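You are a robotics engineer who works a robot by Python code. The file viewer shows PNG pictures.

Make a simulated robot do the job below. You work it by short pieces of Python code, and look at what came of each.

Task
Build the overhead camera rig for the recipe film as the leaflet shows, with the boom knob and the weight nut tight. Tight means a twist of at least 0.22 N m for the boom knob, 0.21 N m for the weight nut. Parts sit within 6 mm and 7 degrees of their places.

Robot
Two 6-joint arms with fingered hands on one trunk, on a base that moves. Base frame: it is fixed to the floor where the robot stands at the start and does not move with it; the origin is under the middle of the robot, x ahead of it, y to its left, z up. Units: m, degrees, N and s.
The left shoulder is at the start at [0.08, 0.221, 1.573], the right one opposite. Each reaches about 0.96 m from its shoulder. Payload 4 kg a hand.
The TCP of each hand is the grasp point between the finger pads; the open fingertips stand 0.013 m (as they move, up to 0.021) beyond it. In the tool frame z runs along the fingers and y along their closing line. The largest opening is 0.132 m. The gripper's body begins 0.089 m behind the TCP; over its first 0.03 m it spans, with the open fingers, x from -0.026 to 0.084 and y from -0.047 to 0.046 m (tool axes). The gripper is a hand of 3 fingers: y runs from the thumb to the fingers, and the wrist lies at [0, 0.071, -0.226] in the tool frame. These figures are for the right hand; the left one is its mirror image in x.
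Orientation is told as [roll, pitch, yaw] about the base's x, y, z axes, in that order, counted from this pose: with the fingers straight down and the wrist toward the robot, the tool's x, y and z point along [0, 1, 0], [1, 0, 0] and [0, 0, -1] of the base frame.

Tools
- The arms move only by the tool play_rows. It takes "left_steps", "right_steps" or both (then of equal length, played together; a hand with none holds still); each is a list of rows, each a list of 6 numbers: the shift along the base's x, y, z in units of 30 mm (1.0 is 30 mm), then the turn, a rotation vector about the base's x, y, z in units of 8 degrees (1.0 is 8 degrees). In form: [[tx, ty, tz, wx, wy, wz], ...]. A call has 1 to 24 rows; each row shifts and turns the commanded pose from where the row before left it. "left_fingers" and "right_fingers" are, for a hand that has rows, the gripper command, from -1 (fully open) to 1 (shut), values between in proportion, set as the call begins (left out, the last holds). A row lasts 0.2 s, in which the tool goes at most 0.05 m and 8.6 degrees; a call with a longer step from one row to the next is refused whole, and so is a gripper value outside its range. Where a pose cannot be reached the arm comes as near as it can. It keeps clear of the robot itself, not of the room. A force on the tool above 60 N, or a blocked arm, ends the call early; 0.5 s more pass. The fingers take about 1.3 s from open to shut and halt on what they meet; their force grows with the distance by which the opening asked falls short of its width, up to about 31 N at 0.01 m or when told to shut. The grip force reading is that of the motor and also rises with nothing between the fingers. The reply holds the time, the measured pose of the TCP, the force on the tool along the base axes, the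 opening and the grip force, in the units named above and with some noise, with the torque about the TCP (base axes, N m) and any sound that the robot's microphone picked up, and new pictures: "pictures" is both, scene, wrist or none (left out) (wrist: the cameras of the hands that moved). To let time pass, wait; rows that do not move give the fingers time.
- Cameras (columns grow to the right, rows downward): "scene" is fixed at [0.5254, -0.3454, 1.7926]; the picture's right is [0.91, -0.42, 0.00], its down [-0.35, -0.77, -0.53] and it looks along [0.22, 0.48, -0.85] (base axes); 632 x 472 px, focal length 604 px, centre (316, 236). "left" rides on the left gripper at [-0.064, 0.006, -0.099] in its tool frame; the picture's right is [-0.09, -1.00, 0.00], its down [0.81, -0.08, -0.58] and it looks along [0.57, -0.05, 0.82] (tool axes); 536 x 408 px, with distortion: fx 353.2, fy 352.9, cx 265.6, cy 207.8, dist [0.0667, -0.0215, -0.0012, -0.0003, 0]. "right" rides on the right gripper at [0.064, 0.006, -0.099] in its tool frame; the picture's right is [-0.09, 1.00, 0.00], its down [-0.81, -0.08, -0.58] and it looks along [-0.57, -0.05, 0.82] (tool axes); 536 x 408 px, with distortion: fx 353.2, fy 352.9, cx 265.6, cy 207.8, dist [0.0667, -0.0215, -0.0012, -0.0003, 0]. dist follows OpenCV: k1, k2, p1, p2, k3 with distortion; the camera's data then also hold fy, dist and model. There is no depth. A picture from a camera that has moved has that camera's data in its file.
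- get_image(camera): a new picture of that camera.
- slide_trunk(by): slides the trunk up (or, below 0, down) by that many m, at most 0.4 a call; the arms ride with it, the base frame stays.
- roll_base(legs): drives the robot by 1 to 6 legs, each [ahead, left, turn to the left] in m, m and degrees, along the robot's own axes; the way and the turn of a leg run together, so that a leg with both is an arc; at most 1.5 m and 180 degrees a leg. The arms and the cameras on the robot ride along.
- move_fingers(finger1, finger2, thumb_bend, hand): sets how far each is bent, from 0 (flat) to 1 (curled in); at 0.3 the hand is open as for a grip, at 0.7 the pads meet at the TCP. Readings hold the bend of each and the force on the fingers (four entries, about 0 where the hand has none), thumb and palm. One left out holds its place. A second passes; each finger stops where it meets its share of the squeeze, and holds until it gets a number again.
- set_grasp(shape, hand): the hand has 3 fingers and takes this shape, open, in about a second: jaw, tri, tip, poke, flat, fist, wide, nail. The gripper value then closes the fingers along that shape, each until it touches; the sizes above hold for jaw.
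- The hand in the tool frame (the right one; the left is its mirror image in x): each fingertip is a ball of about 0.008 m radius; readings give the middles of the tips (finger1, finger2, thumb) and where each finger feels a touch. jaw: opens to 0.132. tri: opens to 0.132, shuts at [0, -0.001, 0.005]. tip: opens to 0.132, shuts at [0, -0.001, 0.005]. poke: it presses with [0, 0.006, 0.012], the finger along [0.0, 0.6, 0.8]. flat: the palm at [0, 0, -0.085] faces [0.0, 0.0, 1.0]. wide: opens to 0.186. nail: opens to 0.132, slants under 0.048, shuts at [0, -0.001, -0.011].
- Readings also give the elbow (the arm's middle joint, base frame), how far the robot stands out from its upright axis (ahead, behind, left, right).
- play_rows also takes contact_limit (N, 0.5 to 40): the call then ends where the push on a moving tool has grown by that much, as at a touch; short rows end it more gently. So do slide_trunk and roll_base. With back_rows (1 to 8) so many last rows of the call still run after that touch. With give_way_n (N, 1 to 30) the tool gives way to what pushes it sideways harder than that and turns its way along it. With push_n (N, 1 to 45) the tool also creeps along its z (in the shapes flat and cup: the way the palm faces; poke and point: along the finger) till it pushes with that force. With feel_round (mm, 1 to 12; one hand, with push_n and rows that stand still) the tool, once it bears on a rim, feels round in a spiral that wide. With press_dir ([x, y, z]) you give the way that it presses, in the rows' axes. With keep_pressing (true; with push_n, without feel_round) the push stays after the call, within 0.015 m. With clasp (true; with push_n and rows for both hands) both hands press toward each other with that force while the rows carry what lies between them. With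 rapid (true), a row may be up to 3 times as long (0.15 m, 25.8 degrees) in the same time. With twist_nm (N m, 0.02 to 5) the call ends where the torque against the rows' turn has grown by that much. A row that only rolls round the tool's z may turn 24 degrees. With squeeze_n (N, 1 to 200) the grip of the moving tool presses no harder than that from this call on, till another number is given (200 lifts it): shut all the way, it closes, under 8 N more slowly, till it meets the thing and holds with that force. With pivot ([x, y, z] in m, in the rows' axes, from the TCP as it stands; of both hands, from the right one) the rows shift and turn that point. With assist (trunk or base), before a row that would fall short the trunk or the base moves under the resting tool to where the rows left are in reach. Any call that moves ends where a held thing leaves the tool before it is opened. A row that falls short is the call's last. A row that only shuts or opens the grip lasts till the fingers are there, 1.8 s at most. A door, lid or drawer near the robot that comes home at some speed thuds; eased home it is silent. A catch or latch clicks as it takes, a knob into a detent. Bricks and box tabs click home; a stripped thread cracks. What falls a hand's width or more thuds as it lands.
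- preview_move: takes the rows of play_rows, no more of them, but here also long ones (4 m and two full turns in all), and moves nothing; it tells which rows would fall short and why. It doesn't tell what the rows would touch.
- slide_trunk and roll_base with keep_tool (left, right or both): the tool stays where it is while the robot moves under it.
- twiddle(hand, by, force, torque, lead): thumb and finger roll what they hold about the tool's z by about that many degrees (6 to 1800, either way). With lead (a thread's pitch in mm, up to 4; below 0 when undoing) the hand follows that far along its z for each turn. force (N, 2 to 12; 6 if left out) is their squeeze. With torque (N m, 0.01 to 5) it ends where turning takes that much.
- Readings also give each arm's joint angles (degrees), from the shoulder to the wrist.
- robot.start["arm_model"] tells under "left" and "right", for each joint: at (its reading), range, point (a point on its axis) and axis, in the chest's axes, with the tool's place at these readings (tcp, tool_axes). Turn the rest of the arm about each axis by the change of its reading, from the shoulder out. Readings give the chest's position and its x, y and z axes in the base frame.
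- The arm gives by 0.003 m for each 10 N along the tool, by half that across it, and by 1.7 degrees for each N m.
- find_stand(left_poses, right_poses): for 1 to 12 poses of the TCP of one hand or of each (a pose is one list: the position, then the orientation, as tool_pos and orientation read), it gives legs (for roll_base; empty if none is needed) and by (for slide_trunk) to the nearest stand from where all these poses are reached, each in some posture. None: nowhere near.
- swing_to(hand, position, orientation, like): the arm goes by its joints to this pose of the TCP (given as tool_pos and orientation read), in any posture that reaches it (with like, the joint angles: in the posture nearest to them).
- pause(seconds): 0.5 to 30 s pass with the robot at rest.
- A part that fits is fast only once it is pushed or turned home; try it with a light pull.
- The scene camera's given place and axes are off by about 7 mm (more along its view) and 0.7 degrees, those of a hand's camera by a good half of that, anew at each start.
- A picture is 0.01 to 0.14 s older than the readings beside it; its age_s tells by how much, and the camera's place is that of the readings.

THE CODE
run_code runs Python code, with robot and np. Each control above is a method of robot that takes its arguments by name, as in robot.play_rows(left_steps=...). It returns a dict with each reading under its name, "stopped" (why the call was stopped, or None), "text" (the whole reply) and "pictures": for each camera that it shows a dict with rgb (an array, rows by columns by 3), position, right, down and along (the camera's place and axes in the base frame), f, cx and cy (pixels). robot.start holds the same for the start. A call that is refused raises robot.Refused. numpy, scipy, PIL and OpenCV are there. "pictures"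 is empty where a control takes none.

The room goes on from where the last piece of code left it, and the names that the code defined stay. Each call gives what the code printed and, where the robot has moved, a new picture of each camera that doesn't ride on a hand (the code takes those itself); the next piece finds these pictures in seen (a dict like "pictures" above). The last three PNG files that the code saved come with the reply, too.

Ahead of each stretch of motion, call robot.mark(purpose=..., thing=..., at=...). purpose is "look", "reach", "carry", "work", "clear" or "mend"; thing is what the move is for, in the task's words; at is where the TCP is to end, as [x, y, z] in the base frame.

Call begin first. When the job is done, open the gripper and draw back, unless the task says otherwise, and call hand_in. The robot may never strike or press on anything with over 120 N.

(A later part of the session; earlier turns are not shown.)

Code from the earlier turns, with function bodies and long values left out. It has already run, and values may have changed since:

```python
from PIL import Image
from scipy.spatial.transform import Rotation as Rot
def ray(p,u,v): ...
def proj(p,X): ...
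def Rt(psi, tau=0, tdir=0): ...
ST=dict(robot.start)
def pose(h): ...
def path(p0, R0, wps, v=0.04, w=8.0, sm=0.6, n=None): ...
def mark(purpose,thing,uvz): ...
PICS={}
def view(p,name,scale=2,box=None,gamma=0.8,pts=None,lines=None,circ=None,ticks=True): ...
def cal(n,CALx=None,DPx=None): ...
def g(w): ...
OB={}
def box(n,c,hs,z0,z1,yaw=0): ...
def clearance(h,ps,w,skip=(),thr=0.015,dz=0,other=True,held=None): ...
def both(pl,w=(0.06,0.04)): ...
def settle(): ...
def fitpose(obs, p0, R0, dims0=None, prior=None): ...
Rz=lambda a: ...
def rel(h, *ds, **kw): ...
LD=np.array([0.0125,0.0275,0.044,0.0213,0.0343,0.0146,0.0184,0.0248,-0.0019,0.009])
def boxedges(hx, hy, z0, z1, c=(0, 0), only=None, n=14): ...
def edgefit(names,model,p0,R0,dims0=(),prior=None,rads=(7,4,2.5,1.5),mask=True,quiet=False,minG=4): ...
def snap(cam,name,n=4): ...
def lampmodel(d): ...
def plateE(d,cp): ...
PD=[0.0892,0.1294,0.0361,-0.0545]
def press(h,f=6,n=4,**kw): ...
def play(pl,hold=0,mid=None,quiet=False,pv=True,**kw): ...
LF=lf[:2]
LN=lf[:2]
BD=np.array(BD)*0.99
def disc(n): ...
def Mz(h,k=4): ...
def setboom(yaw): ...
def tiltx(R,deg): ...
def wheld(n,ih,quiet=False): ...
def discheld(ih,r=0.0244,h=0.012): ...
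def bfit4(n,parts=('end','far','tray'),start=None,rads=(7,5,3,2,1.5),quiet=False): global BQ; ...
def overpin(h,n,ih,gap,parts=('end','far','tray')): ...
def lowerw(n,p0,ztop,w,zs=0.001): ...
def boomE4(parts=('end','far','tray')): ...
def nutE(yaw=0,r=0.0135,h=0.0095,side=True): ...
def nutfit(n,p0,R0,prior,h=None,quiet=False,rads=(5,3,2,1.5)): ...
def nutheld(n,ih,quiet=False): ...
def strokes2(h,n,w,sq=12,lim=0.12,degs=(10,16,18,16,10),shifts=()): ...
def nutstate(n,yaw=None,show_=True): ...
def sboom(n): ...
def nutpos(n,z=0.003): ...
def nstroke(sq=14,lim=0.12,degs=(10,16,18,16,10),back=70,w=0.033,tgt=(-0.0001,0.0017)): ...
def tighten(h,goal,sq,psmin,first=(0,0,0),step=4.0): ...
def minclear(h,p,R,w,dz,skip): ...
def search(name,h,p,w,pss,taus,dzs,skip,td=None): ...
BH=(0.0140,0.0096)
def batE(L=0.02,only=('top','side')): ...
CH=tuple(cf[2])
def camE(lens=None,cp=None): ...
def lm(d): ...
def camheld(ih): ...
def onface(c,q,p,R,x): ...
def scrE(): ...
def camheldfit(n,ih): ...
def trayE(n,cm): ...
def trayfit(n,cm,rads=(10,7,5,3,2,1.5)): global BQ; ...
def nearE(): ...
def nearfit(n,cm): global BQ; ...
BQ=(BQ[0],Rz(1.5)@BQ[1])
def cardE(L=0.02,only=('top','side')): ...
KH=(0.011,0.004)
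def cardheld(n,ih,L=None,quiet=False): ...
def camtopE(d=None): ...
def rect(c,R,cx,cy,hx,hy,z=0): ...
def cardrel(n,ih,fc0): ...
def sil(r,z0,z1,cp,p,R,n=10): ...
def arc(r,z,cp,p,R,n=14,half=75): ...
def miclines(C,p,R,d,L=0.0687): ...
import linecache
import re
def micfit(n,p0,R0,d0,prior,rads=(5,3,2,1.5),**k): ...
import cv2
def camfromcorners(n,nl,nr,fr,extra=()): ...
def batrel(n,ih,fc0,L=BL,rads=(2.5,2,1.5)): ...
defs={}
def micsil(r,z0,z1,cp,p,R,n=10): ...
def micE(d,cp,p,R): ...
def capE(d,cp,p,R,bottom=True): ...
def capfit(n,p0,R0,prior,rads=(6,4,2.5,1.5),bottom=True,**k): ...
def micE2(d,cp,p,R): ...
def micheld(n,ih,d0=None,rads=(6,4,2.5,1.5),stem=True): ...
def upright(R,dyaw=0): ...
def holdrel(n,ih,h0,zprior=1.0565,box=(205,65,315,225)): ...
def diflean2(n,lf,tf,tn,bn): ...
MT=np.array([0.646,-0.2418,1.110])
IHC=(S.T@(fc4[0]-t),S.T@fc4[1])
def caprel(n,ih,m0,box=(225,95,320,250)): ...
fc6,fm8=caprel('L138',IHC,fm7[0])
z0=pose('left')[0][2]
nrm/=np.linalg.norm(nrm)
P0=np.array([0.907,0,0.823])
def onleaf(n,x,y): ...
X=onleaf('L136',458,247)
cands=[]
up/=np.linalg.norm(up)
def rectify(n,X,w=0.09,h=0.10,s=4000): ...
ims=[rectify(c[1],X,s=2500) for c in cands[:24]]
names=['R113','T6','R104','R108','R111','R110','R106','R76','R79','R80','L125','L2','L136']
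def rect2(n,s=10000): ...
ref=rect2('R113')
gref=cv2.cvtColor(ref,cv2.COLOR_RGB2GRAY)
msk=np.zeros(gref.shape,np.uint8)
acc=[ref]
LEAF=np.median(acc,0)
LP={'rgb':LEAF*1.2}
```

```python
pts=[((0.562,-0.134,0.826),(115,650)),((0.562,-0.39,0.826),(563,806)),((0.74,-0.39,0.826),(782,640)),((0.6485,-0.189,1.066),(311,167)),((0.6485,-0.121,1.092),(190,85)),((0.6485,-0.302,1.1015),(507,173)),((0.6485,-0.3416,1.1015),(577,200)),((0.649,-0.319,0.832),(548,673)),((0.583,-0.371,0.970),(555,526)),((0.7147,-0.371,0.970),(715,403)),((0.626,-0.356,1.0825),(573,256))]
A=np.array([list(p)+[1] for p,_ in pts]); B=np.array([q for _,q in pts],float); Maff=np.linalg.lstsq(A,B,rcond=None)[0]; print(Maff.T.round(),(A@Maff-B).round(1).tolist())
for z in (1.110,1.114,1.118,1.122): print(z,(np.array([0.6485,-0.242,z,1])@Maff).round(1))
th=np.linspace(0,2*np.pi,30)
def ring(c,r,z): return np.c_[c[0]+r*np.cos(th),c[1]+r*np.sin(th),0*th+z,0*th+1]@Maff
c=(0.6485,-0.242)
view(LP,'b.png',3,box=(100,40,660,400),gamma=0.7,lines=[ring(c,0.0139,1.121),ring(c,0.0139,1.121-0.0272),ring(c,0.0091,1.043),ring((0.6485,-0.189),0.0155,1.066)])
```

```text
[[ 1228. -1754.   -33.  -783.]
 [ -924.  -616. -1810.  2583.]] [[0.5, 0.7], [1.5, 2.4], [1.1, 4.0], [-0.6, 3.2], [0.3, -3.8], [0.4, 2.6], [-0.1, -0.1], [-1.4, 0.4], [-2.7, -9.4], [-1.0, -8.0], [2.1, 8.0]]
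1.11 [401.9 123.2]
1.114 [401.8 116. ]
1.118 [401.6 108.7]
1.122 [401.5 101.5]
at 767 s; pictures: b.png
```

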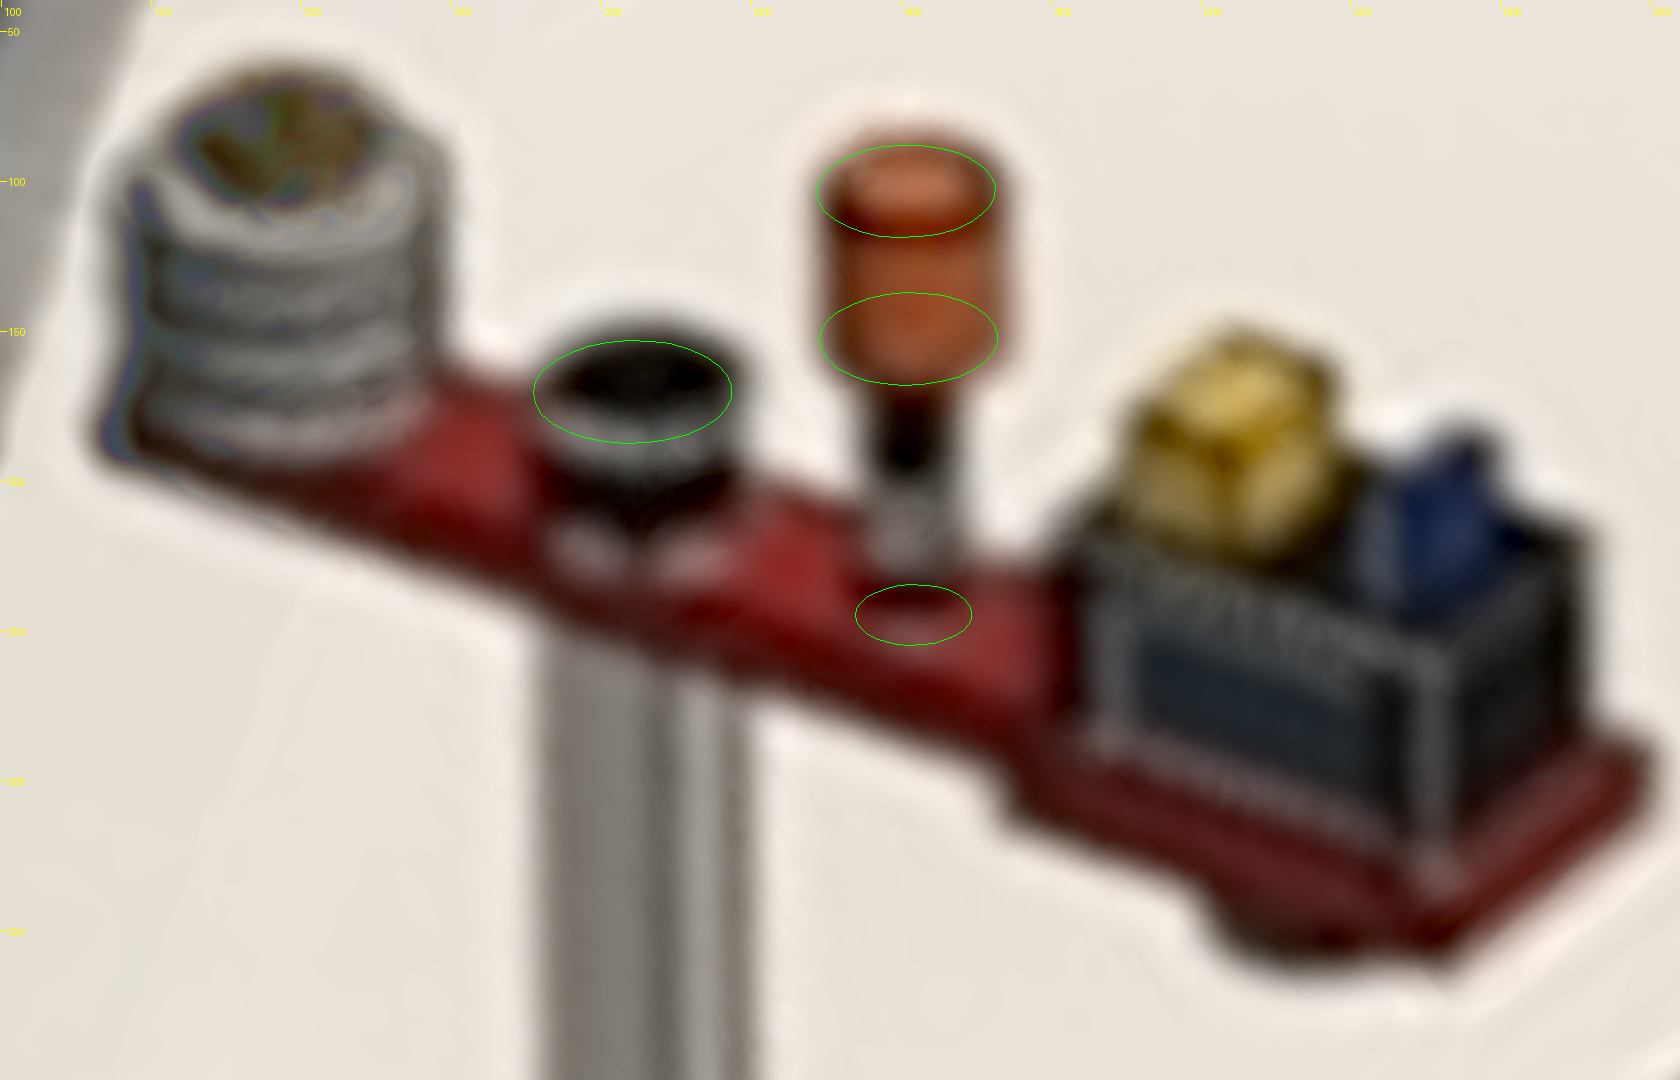

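```python
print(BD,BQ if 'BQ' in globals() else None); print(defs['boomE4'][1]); 
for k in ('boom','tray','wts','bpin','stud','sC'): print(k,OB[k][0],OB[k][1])
def bx(u0,u1,v0,v1,z0,z1):
    f=lambda P:np.c_[np.array(P),np.ones(len(P))]@Maff
    return [f([(u0,v0,z1),(u1,v0,z1),(u1,v1,z1),(u0,v1,z1),(u0,v0,z1)]),f([(u0,v1,z1),(u0,v1,z0),(u0,v0,z0),(u1,v0,z0),(u1,v0,z1)]),f([(u0,v0,z0),(u0,v0,z1)])]
def rigl(zc=1.121):
    U=0.6485
    L=bx(U-0.0227,U+0.0227,-0.356,-0.282,1.0435,1.0825)+bx(U-0.014,U+0.014,-0.3116,-0.2924,1.0825,1.1015)+bx(U-0.011,U+0.011,-0.3456,-0.3376,1.0825,1.1015)+bx(U-0.018,U+0.018,-0.275,-0.10,1.033,1.043)+bx(0.562,0.74,-0.39,-0.134,0.824,0.832)
    for u in (0.583,0.7147): L+=bx(u-0.0275,u+0.0275,-0.3817,-0.3567,0.912,0.956)+[ring((u,-0.371),0.0082,0.970)]+bx(u-0.024,u+0.024,-0.354,-0.3515,0.922,0.966)
    return L+[ring(c,0.0139,zc),ring(c,0.0139,zc-0.0272),ring(c,0.0091,1.043),ring(c,0.0091,1.0565),ring((U,-0.189),0.0155,1.066)]
view(LP,'a.png',1.5,box=(80,30,830,830),gamma=0.6,lines=rigl())
```

```text
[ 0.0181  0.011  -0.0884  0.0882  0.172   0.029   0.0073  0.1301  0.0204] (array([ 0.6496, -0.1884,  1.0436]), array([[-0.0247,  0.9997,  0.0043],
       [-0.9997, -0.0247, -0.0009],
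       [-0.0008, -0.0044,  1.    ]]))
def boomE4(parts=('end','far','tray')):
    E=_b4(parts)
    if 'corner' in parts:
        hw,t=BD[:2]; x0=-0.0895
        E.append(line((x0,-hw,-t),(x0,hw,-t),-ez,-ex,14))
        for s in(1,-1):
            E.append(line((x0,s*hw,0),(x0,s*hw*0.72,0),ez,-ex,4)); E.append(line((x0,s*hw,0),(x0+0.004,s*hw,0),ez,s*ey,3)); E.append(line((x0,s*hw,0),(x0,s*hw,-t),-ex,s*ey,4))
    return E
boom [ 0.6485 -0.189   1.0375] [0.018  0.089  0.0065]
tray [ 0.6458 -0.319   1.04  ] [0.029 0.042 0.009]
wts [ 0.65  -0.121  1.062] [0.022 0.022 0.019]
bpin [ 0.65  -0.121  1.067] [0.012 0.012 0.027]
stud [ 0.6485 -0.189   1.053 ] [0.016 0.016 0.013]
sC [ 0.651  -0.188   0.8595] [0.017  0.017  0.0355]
at 767 s; pictures: a.png
```

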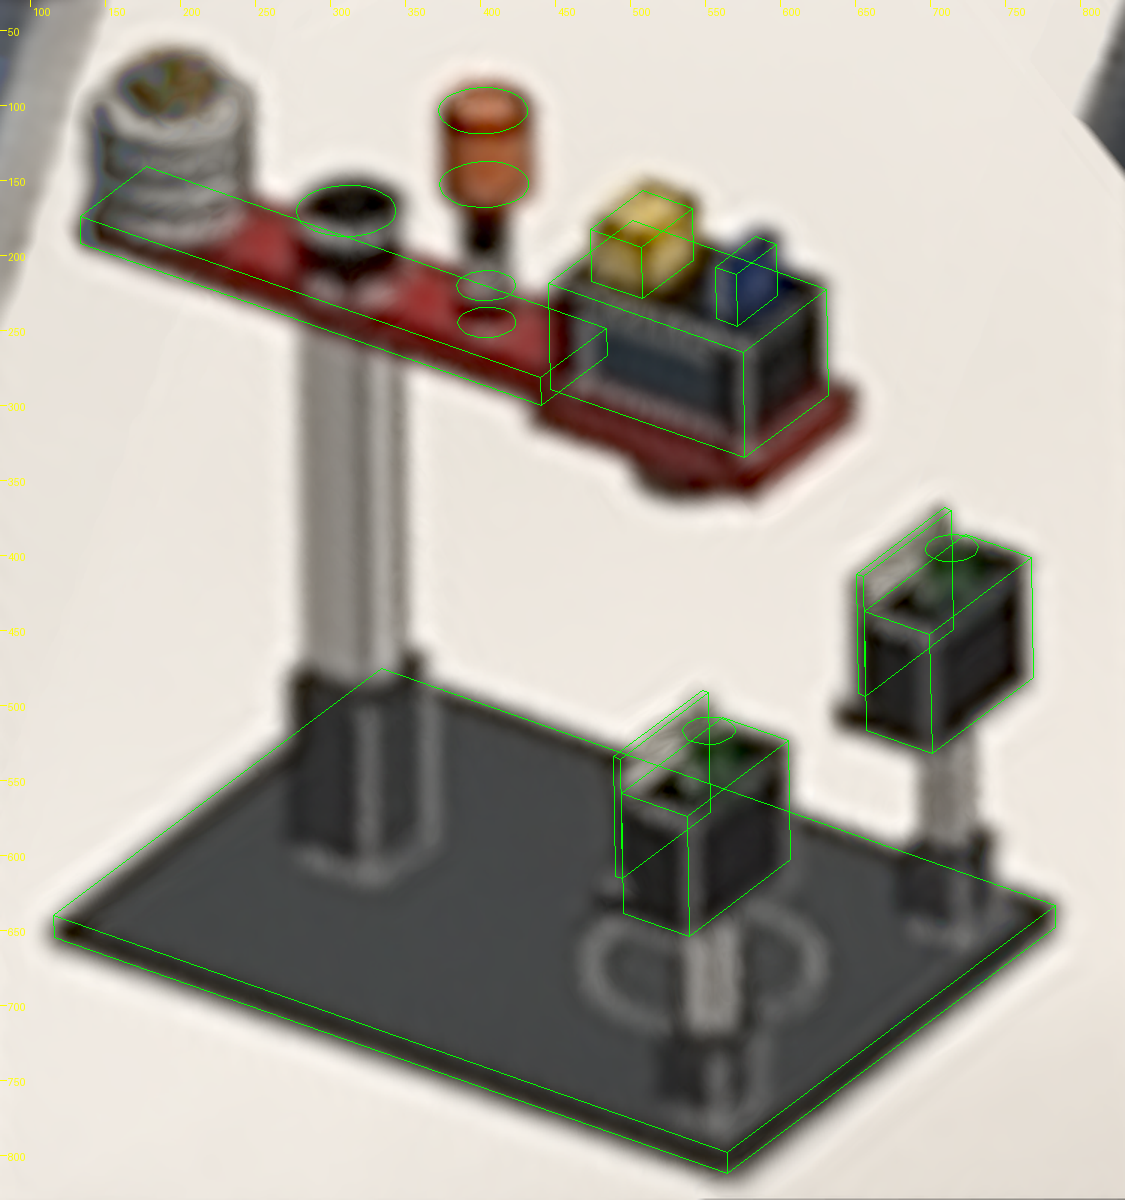

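```python
snap('right','R157',16); C=cal('R157')
view(PICS['R157'],'a.png',8,box=(230,130,320,295),gamma=0.5)
view(PICS['R157'],'b.png',10,box=(245,270,320,405),gamma=0.5)
```

```text
at 767 s; pictures: a.png, b.png
```

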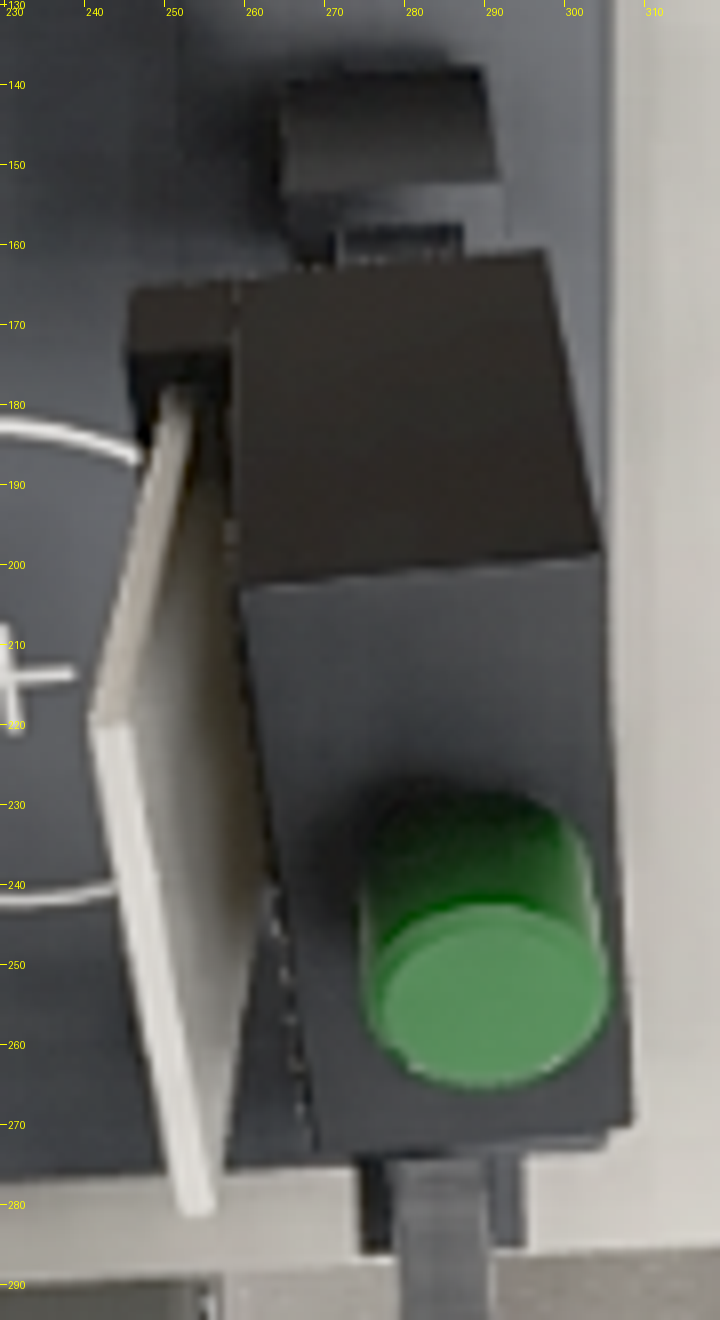

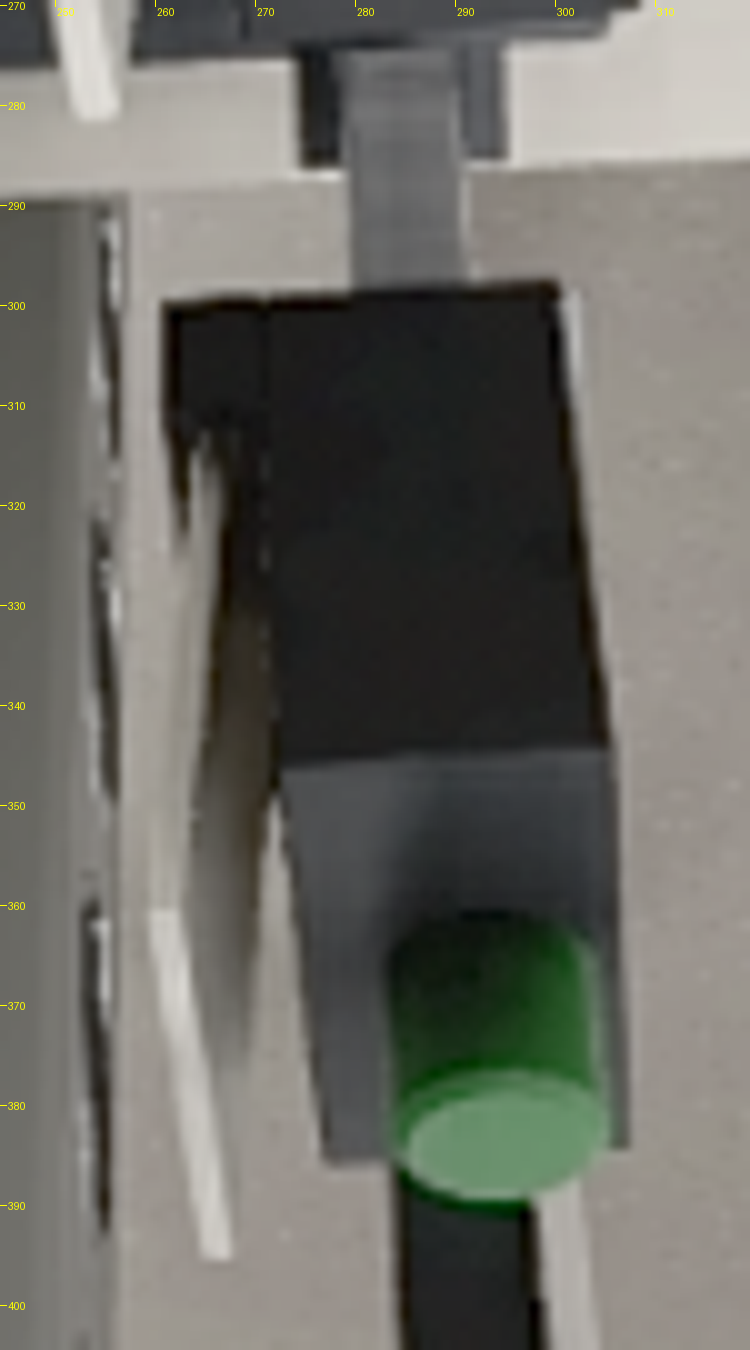

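```python
n='R157'; b_,a_,H_,f_,hf_=LD[:5]
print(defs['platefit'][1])
res={}
for nm,lf0,cor,dif in (('far',LF,[((b_,-a_,0),(259.3,202.7)),((-b_,-a_,0),(304.6,198.1)),((-b_,a_,0),(308.6,270)),((b_,a_,0),(268.6,273)),((-b_,-a_,-H_),(297.6,160.8)),((f_,-a_,-H_),(245.8,165.5))],((243,219.7),(254,281.4),(251.8,178))),
                    ('near',LN,[((b_,-a_,0),(272.3,346.3)),((-b_,-a_,0),(305.6,344.2)),((-b_,a_,0),(307.4,384.4)),((b_,a_,0),(276.6,386)),((-b_,-a_,-H_),(300.3,297.6)),((f_,-a_,-H_),(260.6,299.5))],((260.9,360.4),(266.2,395.6),(265,313)))):
    lf=fitpose([(n,a,np.array(b)) for a,b in cor],lf0[0],lf0[1])[:2]
    lf=edgefit([n],lampmodel,*lf,rads=(2,1.5),mask=False,minG=3)[:2]
    obs=[(n,lambda d:(d[0],0,0),np.array(dif[0]),0.3),(n,lambda d:(-d[0],0,0),np.array(dif[1]),0.3),(n,lambda d:(d[0],0,-d[1]),np.array(dif[2]),0.4)]
    s0=lf[0]+lf[1]@[0.016,0,0.010]
    p,R,d=fitpose(obs,s0,lf[1]@Rz(-90),[0.0237,0.0443],prior=lambda x,R:[(x[6]-0.0237)/0.0004,(x[7]-0.0443)/0.002,(lf[1].T@R)[1,2]/0.005,(lf[1].T@(x[:3]-s0))[1]/0.0004,(lf[1].T@(x[:3]-s0))[2]/0.0007])
    Rr=(lf[1]@Rz(-90)).T@R
    print(nm,'top rel lamp',(lf[1].T@(p-lf[0])*1000).round(1),'foot rel lamp',(lf[1].T@(p+R@[0,0,-0.0443]-lf[0])*1000).round(1),'rot rel lamp',np.degrees(Rot.from_matrix(Rr).as_rotvec()).round(1),'abs',np.degrees(Rot.from_matrix(R).as_rotvec()).round(1))
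    res[nm]=(lf,(p,R))
```

```text
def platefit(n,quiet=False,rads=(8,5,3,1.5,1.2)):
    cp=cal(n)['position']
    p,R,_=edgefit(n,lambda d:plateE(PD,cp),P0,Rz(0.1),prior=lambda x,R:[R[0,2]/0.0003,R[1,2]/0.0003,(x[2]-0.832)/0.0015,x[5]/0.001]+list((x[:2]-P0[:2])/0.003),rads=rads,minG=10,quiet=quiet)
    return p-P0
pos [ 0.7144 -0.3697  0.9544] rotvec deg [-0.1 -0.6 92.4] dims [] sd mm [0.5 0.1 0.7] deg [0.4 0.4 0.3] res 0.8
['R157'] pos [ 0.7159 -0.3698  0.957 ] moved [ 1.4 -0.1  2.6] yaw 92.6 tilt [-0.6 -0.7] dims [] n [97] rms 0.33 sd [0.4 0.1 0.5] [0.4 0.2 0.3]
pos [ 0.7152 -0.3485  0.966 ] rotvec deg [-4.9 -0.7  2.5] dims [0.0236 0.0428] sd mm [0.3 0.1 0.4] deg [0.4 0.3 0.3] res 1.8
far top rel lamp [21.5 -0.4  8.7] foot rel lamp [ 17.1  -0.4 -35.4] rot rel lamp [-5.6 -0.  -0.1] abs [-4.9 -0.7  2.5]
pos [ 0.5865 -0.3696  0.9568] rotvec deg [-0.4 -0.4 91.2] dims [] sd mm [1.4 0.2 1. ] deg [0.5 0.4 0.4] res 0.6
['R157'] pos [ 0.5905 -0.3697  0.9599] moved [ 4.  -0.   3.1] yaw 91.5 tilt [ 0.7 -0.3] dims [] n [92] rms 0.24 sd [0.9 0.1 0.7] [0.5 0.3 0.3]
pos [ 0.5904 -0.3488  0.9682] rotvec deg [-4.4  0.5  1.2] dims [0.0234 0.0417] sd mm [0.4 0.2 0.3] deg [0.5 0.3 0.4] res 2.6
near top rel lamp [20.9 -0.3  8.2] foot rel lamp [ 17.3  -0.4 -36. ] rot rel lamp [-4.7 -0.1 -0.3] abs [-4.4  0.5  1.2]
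at 767 s; pictures: none, as the robot has not moved
```

```python
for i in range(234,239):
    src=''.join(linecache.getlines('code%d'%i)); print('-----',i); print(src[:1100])
print(P0,PD)
sb=sboom('S137')
print(defs['plateE'][1])
```

```text
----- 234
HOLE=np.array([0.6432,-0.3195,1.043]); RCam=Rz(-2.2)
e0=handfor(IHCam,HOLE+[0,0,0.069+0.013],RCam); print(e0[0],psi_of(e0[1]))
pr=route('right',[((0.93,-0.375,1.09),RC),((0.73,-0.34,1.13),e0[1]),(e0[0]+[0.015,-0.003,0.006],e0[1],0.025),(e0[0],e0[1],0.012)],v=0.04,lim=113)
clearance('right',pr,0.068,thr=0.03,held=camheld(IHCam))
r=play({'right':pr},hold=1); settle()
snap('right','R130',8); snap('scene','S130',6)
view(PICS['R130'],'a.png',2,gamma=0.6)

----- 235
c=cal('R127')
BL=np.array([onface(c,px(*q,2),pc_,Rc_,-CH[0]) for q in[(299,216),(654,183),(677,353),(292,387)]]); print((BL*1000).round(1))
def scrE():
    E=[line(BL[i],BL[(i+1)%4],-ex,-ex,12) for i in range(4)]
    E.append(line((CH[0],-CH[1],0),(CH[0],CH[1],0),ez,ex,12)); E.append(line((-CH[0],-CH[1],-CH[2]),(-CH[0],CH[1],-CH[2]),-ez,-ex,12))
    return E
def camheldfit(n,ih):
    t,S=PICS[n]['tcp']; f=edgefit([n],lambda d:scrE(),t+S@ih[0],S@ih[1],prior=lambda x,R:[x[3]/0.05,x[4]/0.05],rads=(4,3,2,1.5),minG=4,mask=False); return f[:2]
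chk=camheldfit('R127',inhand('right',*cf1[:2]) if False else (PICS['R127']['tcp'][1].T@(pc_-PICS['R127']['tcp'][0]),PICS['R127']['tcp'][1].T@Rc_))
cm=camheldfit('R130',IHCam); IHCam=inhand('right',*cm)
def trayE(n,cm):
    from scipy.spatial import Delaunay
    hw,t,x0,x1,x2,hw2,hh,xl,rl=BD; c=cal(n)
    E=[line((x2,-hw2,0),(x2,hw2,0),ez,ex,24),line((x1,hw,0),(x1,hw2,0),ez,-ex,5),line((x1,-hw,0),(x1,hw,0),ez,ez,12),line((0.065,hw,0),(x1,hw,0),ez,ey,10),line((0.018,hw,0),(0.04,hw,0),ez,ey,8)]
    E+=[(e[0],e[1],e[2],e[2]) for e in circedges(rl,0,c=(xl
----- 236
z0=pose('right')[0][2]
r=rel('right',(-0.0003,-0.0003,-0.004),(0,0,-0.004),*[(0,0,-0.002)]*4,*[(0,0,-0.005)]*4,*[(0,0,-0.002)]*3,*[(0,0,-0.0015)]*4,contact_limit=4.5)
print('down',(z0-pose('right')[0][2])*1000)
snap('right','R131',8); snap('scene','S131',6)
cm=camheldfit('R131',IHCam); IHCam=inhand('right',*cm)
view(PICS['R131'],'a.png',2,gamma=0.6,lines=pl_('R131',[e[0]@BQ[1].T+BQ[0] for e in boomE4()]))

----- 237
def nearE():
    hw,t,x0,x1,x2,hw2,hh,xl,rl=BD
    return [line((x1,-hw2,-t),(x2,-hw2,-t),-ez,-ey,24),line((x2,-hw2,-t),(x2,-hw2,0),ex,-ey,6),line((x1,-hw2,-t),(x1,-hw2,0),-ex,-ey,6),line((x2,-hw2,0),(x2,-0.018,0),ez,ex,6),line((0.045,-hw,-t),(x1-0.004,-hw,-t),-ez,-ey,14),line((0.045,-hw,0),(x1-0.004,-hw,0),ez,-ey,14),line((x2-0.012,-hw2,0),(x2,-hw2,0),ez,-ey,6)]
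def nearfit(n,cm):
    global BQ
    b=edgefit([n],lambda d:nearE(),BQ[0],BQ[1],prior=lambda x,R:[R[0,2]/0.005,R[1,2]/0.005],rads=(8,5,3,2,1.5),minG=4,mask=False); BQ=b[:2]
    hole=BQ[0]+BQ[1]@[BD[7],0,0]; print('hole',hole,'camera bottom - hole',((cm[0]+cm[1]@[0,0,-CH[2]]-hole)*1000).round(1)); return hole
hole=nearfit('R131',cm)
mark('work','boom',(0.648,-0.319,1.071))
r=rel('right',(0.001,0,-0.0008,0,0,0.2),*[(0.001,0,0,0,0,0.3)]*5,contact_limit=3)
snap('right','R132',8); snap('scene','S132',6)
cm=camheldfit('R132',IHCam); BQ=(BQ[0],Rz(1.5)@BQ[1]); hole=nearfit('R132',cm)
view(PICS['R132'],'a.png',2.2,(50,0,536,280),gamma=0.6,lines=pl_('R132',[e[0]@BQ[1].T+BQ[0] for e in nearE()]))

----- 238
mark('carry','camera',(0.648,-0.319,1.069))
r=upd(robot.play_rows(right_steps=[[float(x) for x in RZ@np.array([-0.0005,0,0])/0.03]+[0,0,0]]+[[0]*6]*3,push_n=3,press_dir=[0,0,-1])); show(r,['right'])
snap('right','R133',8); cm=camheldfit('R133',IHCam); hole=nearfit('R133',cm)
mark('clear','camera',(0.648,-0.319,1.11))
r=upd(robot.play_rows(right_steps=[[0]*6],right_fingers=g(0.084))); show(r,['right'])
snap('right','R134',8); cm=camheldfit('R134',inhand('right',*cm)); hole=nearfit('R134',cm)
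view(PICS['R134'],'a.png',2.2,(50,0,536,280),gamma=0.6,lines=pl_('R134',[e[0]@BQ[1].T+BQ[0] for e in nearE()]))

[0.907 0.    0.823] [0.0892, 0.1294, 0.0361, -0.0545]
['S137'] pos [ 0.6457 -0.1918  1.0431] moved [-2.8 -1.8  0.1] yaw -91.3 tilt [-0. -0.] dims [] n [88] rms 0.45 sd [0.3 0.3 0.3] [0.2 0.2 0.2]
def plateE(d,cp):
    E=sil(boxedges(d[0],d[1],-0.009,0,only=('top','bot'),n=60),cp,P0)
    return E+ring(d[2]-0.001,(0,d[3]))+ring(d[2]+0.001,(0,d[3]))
at 767 s; pictures: none, as the robot has not moved
```

```python
LEAFP0=P0.copy(); leafring=ring; exec(defs['ring'][1])
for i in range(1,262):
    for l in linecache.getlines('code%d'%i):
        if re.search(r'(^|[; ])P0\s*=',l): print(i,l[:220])
print(defs['cal'][1]); print(defs['ring'][1])
```

```text
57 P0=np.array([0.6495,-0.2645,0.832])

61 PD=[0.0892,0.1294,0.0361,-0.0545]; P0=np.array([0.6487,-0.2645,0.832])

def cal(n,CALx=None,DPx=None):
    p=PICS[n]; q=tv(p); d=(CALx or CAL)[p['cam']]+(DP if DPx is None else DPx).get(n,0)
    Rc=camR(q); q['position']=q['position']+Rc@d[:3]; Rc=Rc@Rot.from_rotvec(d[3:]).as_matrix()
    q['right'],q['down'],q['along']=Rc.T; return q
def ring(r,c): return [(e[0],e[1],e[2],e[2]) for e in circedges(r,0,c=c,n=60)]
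at 767 s; pictures: none, as the robot has not moved
```

```python
P0=np.array([0.6487,-0.2645,0.832])
def platefit2(n,rads=(6,4,2.5,1.5),minG=8):
    cp=cal(n)['position']
    return edgefit(n,lambda d:plateE(PD,cp),P0,Rz(0.1),prior=lambda x,R:[R[0,2]/0.0003,R[1,2]/0.0003,(x[2]-0.832)/0.001]+list((x[:2]-P0[:2])/0.004),rads=rads,minG=minG,mask=(n[0]!='S'))
def topsE(d=None):
    E=boxedges(CH[0],CH[1],-0.03,0,only=('top',),n=16)+boxedges(*BH,0,0.019,c=(0,0.0168),only=('top',),n=8)+boxedges(*KH,0,0.019,c=(0,-0.0226),only=('top',),n=8)
    return E
for n in ('S137','S138','L137','L139'):
    pf=platefit2(n)
    cf=edgefit([n],topsE,np.array([0.6455,-0.3185,1.0825]),Rz(-1.3),prior=lambda x,R:[R[0,2]/0.005,R[1,2]/0.005,(x[2]-1.0825)/0.0007],rads=(4,2.5,1.5),minG=6,mask=(n[0]!='S'))
    print('   ',n,'camera in plate frame',(pf[1].T@(cf[0]-pf[0])*1000).round(1),'yaw',np.degrees(Rot.from_matrix(pf[1].T@cf[1]).as_rotvec()).round(1))
    if n in('S137','L137'):
        C=cal(n); view(PICS[n],'a.png' if n[0]=='S' else 'b.png',4 if n[0]=='S' else 2.4,box=(240,200,440,440) if n[0]=='S' else (150,0,420,408),gamma=0.6,lines=[proj(C,e[0]@pf[1].T+pf[0]) for e in plateE(PD,C['position'])]+[proj(C,e[0]@cf[1].T+cf[0]) for e in topsE()])
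```

```text
['S137'] pos [ 0.6495 -0.2652  0.832 ] moved [ 0.8 -0.7 -0. ] yaw -0.9 tilt [ 0. -0.] dims [] n [170] rms 0.43 sd [0.4 0.3 0.8] [0.  0.  0.2]
['S137'] pos [ 0.6455 -0.3195  1.0823] moved [ 0.  -1.  -0.2] yaw -2.1 tilt [0.2 0.3] dims [] n [125] rms 0.31 sd [0.3 0.3 0.7] [0.3 0.3 0.3]
    S137 camera in plate frame [ -3.  -54.4 250.3] yaw [-0.3  0.2 -1.1]
['S138'] pos [ 0.6491 -0.2643  0.8314] moved [ 0.4  0.2 -0.6] yaw 0.2 tilt [0. 0.] dims [] n [251] rms 0.37 sd [0.3 0.2 0.8] [0.  0.  0.1]
['S138'] pos [ 0.6464 -0.3194  1.0824] moved [ 0.9 -0.9 -0.1] yaw -1.6 tilt [0.3 0.1] dims [] n [123] rms 0.37 sd [0.3 0.3 0.7] [0.3 0.3 0.4]
    S138 camera in plate frame [ -2.9 -55.1 251. ] yaw [-0.2  0.3 -1.9]
['L137'] pos [ 0.6493 -0.267   0.8321] moved [ 0.6 -2.5  0.1] yaw -0.1 tilt [0. 0.] dims [] n [139] rms 0.32 sd [0.1 0.3 0.3] [0.  0.  0.1]
['L137'] pos [ 0.6451 -0.3178  1.0826] moved [-0.4  0.7  0.1] yaw -2.3 tilt [-0.2 -0.2] dims [] n [108] rms 0.34 sd [0.1 0.3 0.4] [0.2 0.2 0.1]
    L137 camera in plate frame [ -4.  -50.8 250.5] yaw [ 0.2 -0.2 -2.2]
['L139'] pos [ 0.6494 -0.2629  0.831 ] moved [ 0.7  1.6 -1. ] yaw -0.1 tilt [0. 0.] dims [] n [126] rms 0.27 sd [0.1 0.3 0.3] [0.  0.  0.1]
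['L139'] pos [ 0.6448 -0.3186  1.0813] moved [-0.7 -0.1 -1.2] yaw -2.2 tilt [-0.1 -0.4] dims [] n [115] rms 0.34 sd [0.1 0.3 0.2] [0.2 0.2 0.1]
    L139 camera in plate frame [ -4.5 -55.7 250.3] yaw [ 0.4 -0.1 -2. ]
at 767 s; pictures: a.png, b.png
```

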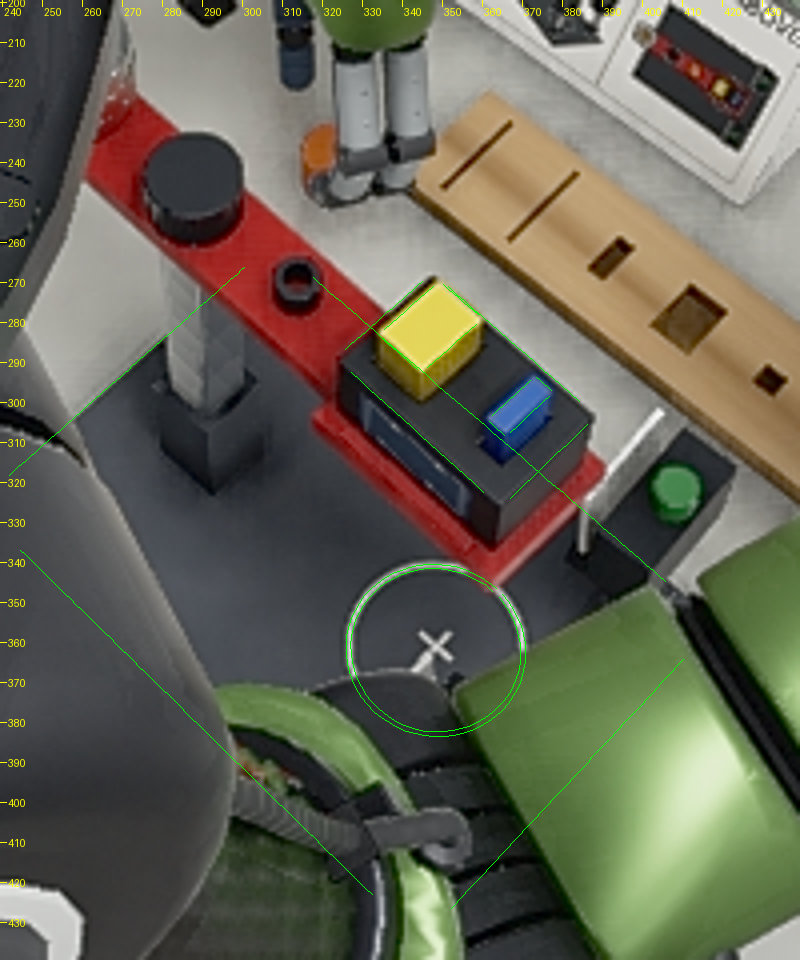

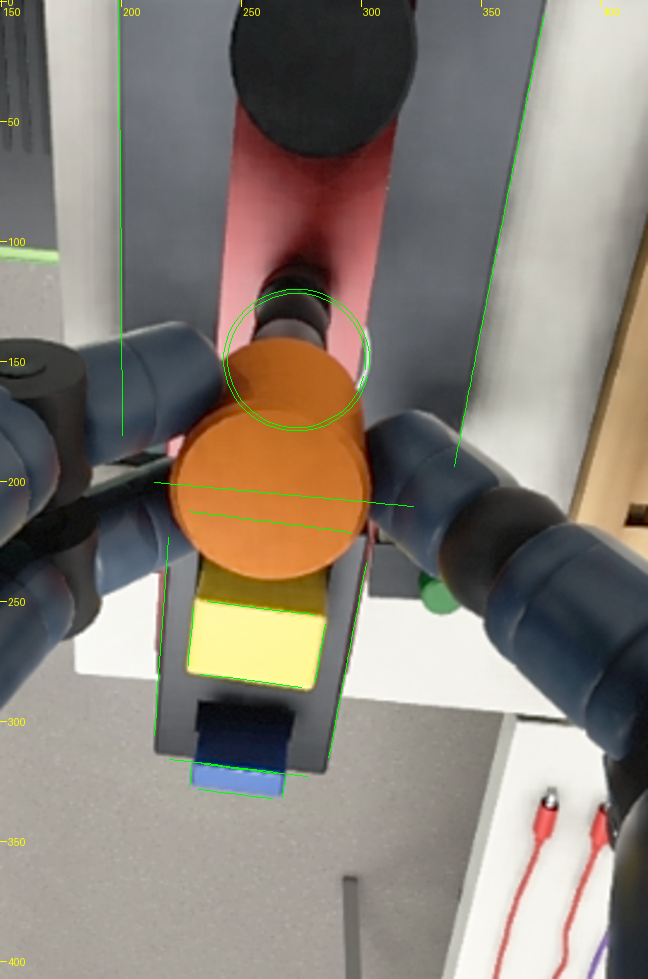

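```python
mark('work','boom',(0.652,-0.242,1.115))
r=rel('left',(0,0,0.0012),(0,0,0.0005))
print(ST['left_force'] if 'left_force' in ST else '')
r=rel('left',*[(0.0007,0,0,0,0,0.4)]*4,contact_limit=2)
def camoff(n):
    pf=platefit2(n)
    cf=edgefit([n],topsE,np.array([0.647,-0.3185,1.0825]),Rz(-1.0),prior=lambda x,R:[R[0,2]/0.005,R[1,2]/0.005,(x[2]-1.0825)/0.0007],rads=(7,4,2.5,1.5),minG=6,mask=(n[0]!='S'))
    print('   ',n,'camera in plate frame',(pf[1].T@(cf[0]-pf[0])*1000).round(1),'rot',np.degrees(Rot.from_matrix(pf[1].T@cf[1]).as_rotvec()).round(1))
    C=cal(n); view(PICS[n],'a.png' if n[0]=='S' else 'b.png',4 if n[0]=='S' else 2.4,box=(240,200,440,440) if n[0]=='S' else (150,0,420,408),gamma=0.6,lines=[proj(C,e[0]@pf[1].T+pf[0]) for e in plateE(PD,C['position'])]+[proj(C,e[0]@cf[1].T+cf[0]) for e in topsE()])
    return pf,cf
snap('left','L140'); _=camoff('L140')
```

```text
t=768.0 left uvz [ 0.649  -0.2429  1.114 ] psi 179.3 z [-0.047  0.15  -0.988] F [-0.4  1.1  6.3] M [0.04 0.04 0.  ] w 0.0192 gf 13.9 ff [7.1, 8.4, 0.1, 0.1, 14.3, 0.0] q [ -55    6  113  -34  -98 -141]
  > left joints allow a turn about the tool's z of: [30.0, -30.0]
  > left_touch: [[-0.0066, 0.0129, 0.004], [0.0087, 0.0122, 0.0045], [-0.0003, -0.0119, 0.003]]
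[-0.8, 0.9, 6.3]
STOPPED: stopped in row 4 (left hand): the force on the tool changed by as much as was asked; the commanded pose now lies on the row's line, as far along as the tool got
t=769.3 left uvz [ 0.65   -0.2434  1.1155] psi 179.9 z [-0.052  0.154 -0.987] F [-0.4  1.2  3.4] M [0.05 0.05 0.01] w 0.0191 gf 13.8 ff [6.7, 8.5, 0.1, 0.0, 13.5, 0.1] q [ -55    6  113  -34  -99 -141]
  > left joints allow a turn about the tool's z of: [30.0, -30.0]
  > stopped in row 4 (left hand): the force on the tool changed by as much as was asked; the commanded pose now lies on the row's line, as far along as the tool got
  > left_touch: [[-0.007, 0.0136, 0.0041], [0.0076, 0.0121, 0.0055], [0.0002, -0.0116, 0.0029]]
['L140'] pos [ 0.6489 -0.2627  0.8323] moved [0.2 1.8 0.3] yaw -0.2 tilt [ 0. -0.] dims [] n [124] rms 0.26 sd [0.1 0.4 0.3] [0.  0.  0.1]
['L140'] pos [ 0.6454 -0.3192  1.082 ] moved [-1.6 -0.7 -0.5] yaw -2.2 tilt [ 0.  -0.4] dims [] n [115] rms 0.33 sd [0.1 0.2 0.2] [0.2 0.2 0.1]
    L140 camera in plate frame [ -3.4 -56.6 249.7] rot [ 0.4  0.  -2. ]
at 769 s; pictures: scene, b.png
```

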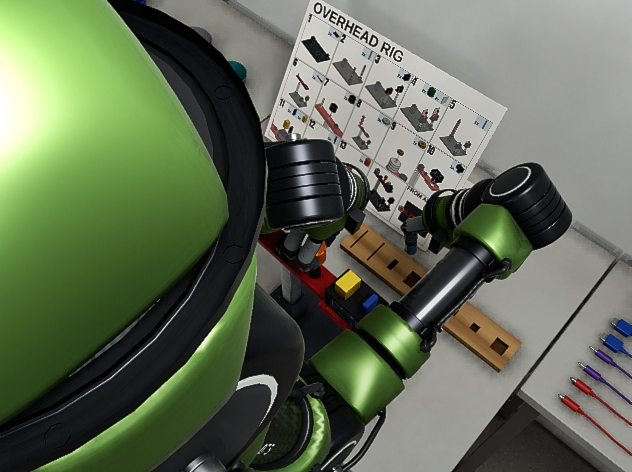

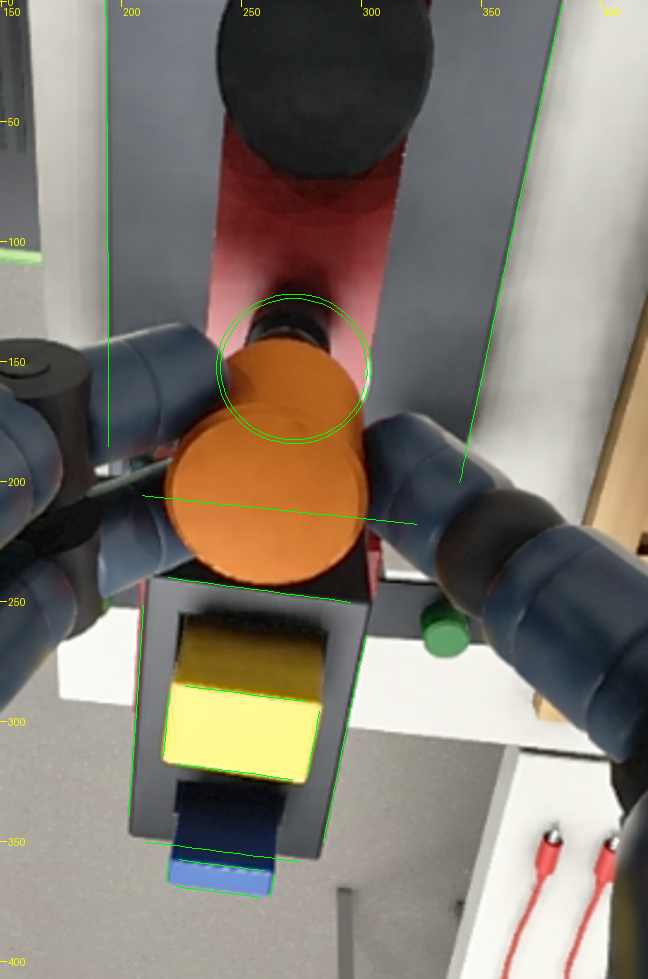

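```python
r=rel('left',(0,0,0.0012))
r=rel('left',*[(0.0006,0,0,0,0,0.4)]*4,contact_limit=2)
snap('left','L141'); _=camoff('L141')
```

```text
t=770.0 left uvz [ 0.6503 -0.2434  1.1158] psi 179.9 z [-0.052  0.154 -0.987] F [-0.7  0.6 -0.4] M [ 0.02 -0.02 -0.01] w 0.0192 gf 10.5 ff [5.9, 7.7, 0.0, 0.0, 11.2, 0.0] q [ -55    6  113  -34  -99 -141]
  > left joints allow a turn about the tool's z of: [30.0, -30.0]
  > left_touch: [[-0.0072, 0.0134, 0.0036], [0.0081, 0.0117, 0.004], [-0.0001, -0.0119, 0.0026]]
STOPPED: stopped in row 4 (left hand): the force on the tool changed by as much as was asked; the commanded pose now lies on the row's line, as far along as the tool got
t=771.4 left uvz [ 0.6521 -0.2426  1.1153] psi -179.0 z [-0.054  0.148 -0.987] F [-1.1  1.6 -0.6] M [0.04 0.02 0.01] w 0.019 gf 13.8 ff [7.2, 8.5, 0.1, 0.1, 13.1, 0.0] q [ -55    6  112  -35  -99 -140]
  > left joints allow a turn about the tool's z of: [30.0, -30.0]
  > stopped in row 4 (left hand): the force on the tool changed by as much as was asked; the commanded pose now lies on the row's line, as far along as the tool got
  > left_touch: [[-0.007, 0.013, 0.0037], [0.009, 0.0117, 0.0035], [-0.0001, -0.0118, 0.003]]
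['L141'] pos [ 0.6504 -0.2629  0.8313] moved [ 1.7  1.6 -0.7] yaw -0.0 tilt [0. 0.] dims [] n [117] rms 0.29 sd [0.1 0.4 0.3] [0.  0.  0.1]
['L141'] pos [ 0.6468 -0.3185  1.0813] moved [-0.2  0.  -1.2] yaw -2.1 tilt [ 0.1 -0.4] dims [] n [115] rms 0.35 sd [0.1 0.3 0.2] [0.2 0.2 0.1]
    L141 camera in plate frame [ -3.5 -55.6 250.1] rot [ 0.4  0.1 -2.1]
at 771 s; pictures: scene, b.png
```

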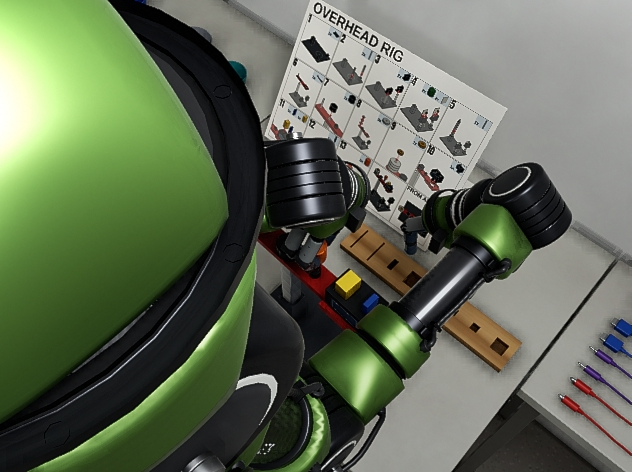

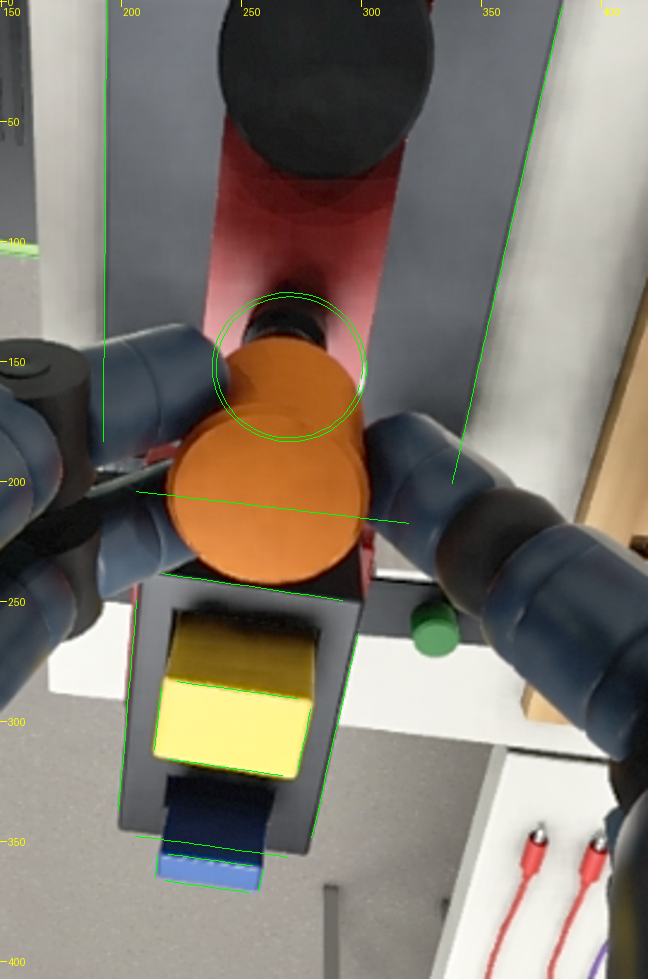

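```python
box('cap',MT[:2],(0.014,0.014),1.094,1.123)
tL,SL=pose('left'); tR,SR=pose('right')
pL=path(tL,SL,[(tL+[-0.001,0,0.002],None,0.002),(tL+[-0.001,0.002,0.042],None,0.02),(np.array([0.68,-0.15,1.17]),Rt(188)),(np.array([0.70,-0.02,1.16]),Rt(200))],v=0.04)
pR=path(tR,SR,[(np.array([0.78,-0.45,1.06]),Rt(-100)),(np.array([0.70,-0.60,1.08]),Rt(-118))],v=0.035,n=len(pL))
pl={'left':pL,'right':pR}
clearance('left',pL,0.05,thr=0.03,other=False); clearance('right',pR,0.13,thr=0.03,other=False); both(pl,(0.05,0.13))
mark('clear','windscreen',pL[-1][0])
r=play(pl,left_fingers=g(0.06),right_fingers=-1,hold=1)
settle(); snap('scene','S139',12); snap('left','L142'); snap('right','R158')
view(PICS['S139'],'a.png',4.5,box=(235,190,455,445),gamma=0.6); view(PICS['L142'],'b.png',2,gamma=0.6); view(PICS['R158'],'c.png',2,gamma=0.6)
```

```text
left 11 rows; short: [] qmin [ -54   -6  112  -35 -103 -151] qmax [ -18    8  134  -23  -94 -140] | near: {'mic': (11, 0, 'finger'), 'cap': (5, 0, 'finger')}
right 11 rows; short: [] qmin [   6    5   94   41 -115   93] qmax [  41    8  107   44 -103   97] | near: {}
arm-arm mm 67 at 0
t=774.1 left uvz [ 0.6998 -0.0216  1.1595] psi -159.7 z [-0.003 -0.003 -1.   ] F [-0.2 -0.2  0.2] M [ 0.02 -0.02 -0.04] w 0.0594 gf 0.0 ff [0.0, 0.1, 0.1, 0.0, 0.0, 0.0] q [ -19   -6  135  -24  -95 -150]
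t=774.1 right uvz [ 0.7007 -0.5986  1.0798] psi -118.1 z [-0.    -0.004 -1.   ] F [ 0.   0.6 -0.4] M [ 0.01 -0.   -0.02] w 0.1309 gf 0.1 ff [0.0, 0.0, 0.0, 0.0, 0.1, 0.0] q [  41    5  108   44 -115   96]
  > left joints allow a turn about the tool's z of: [20.0, -40.0]
  > right joints allow a turn about the tool's z of: [80.0, 0.0]
at 775 s; pictures: scene, a.png, b.png, c.png
```

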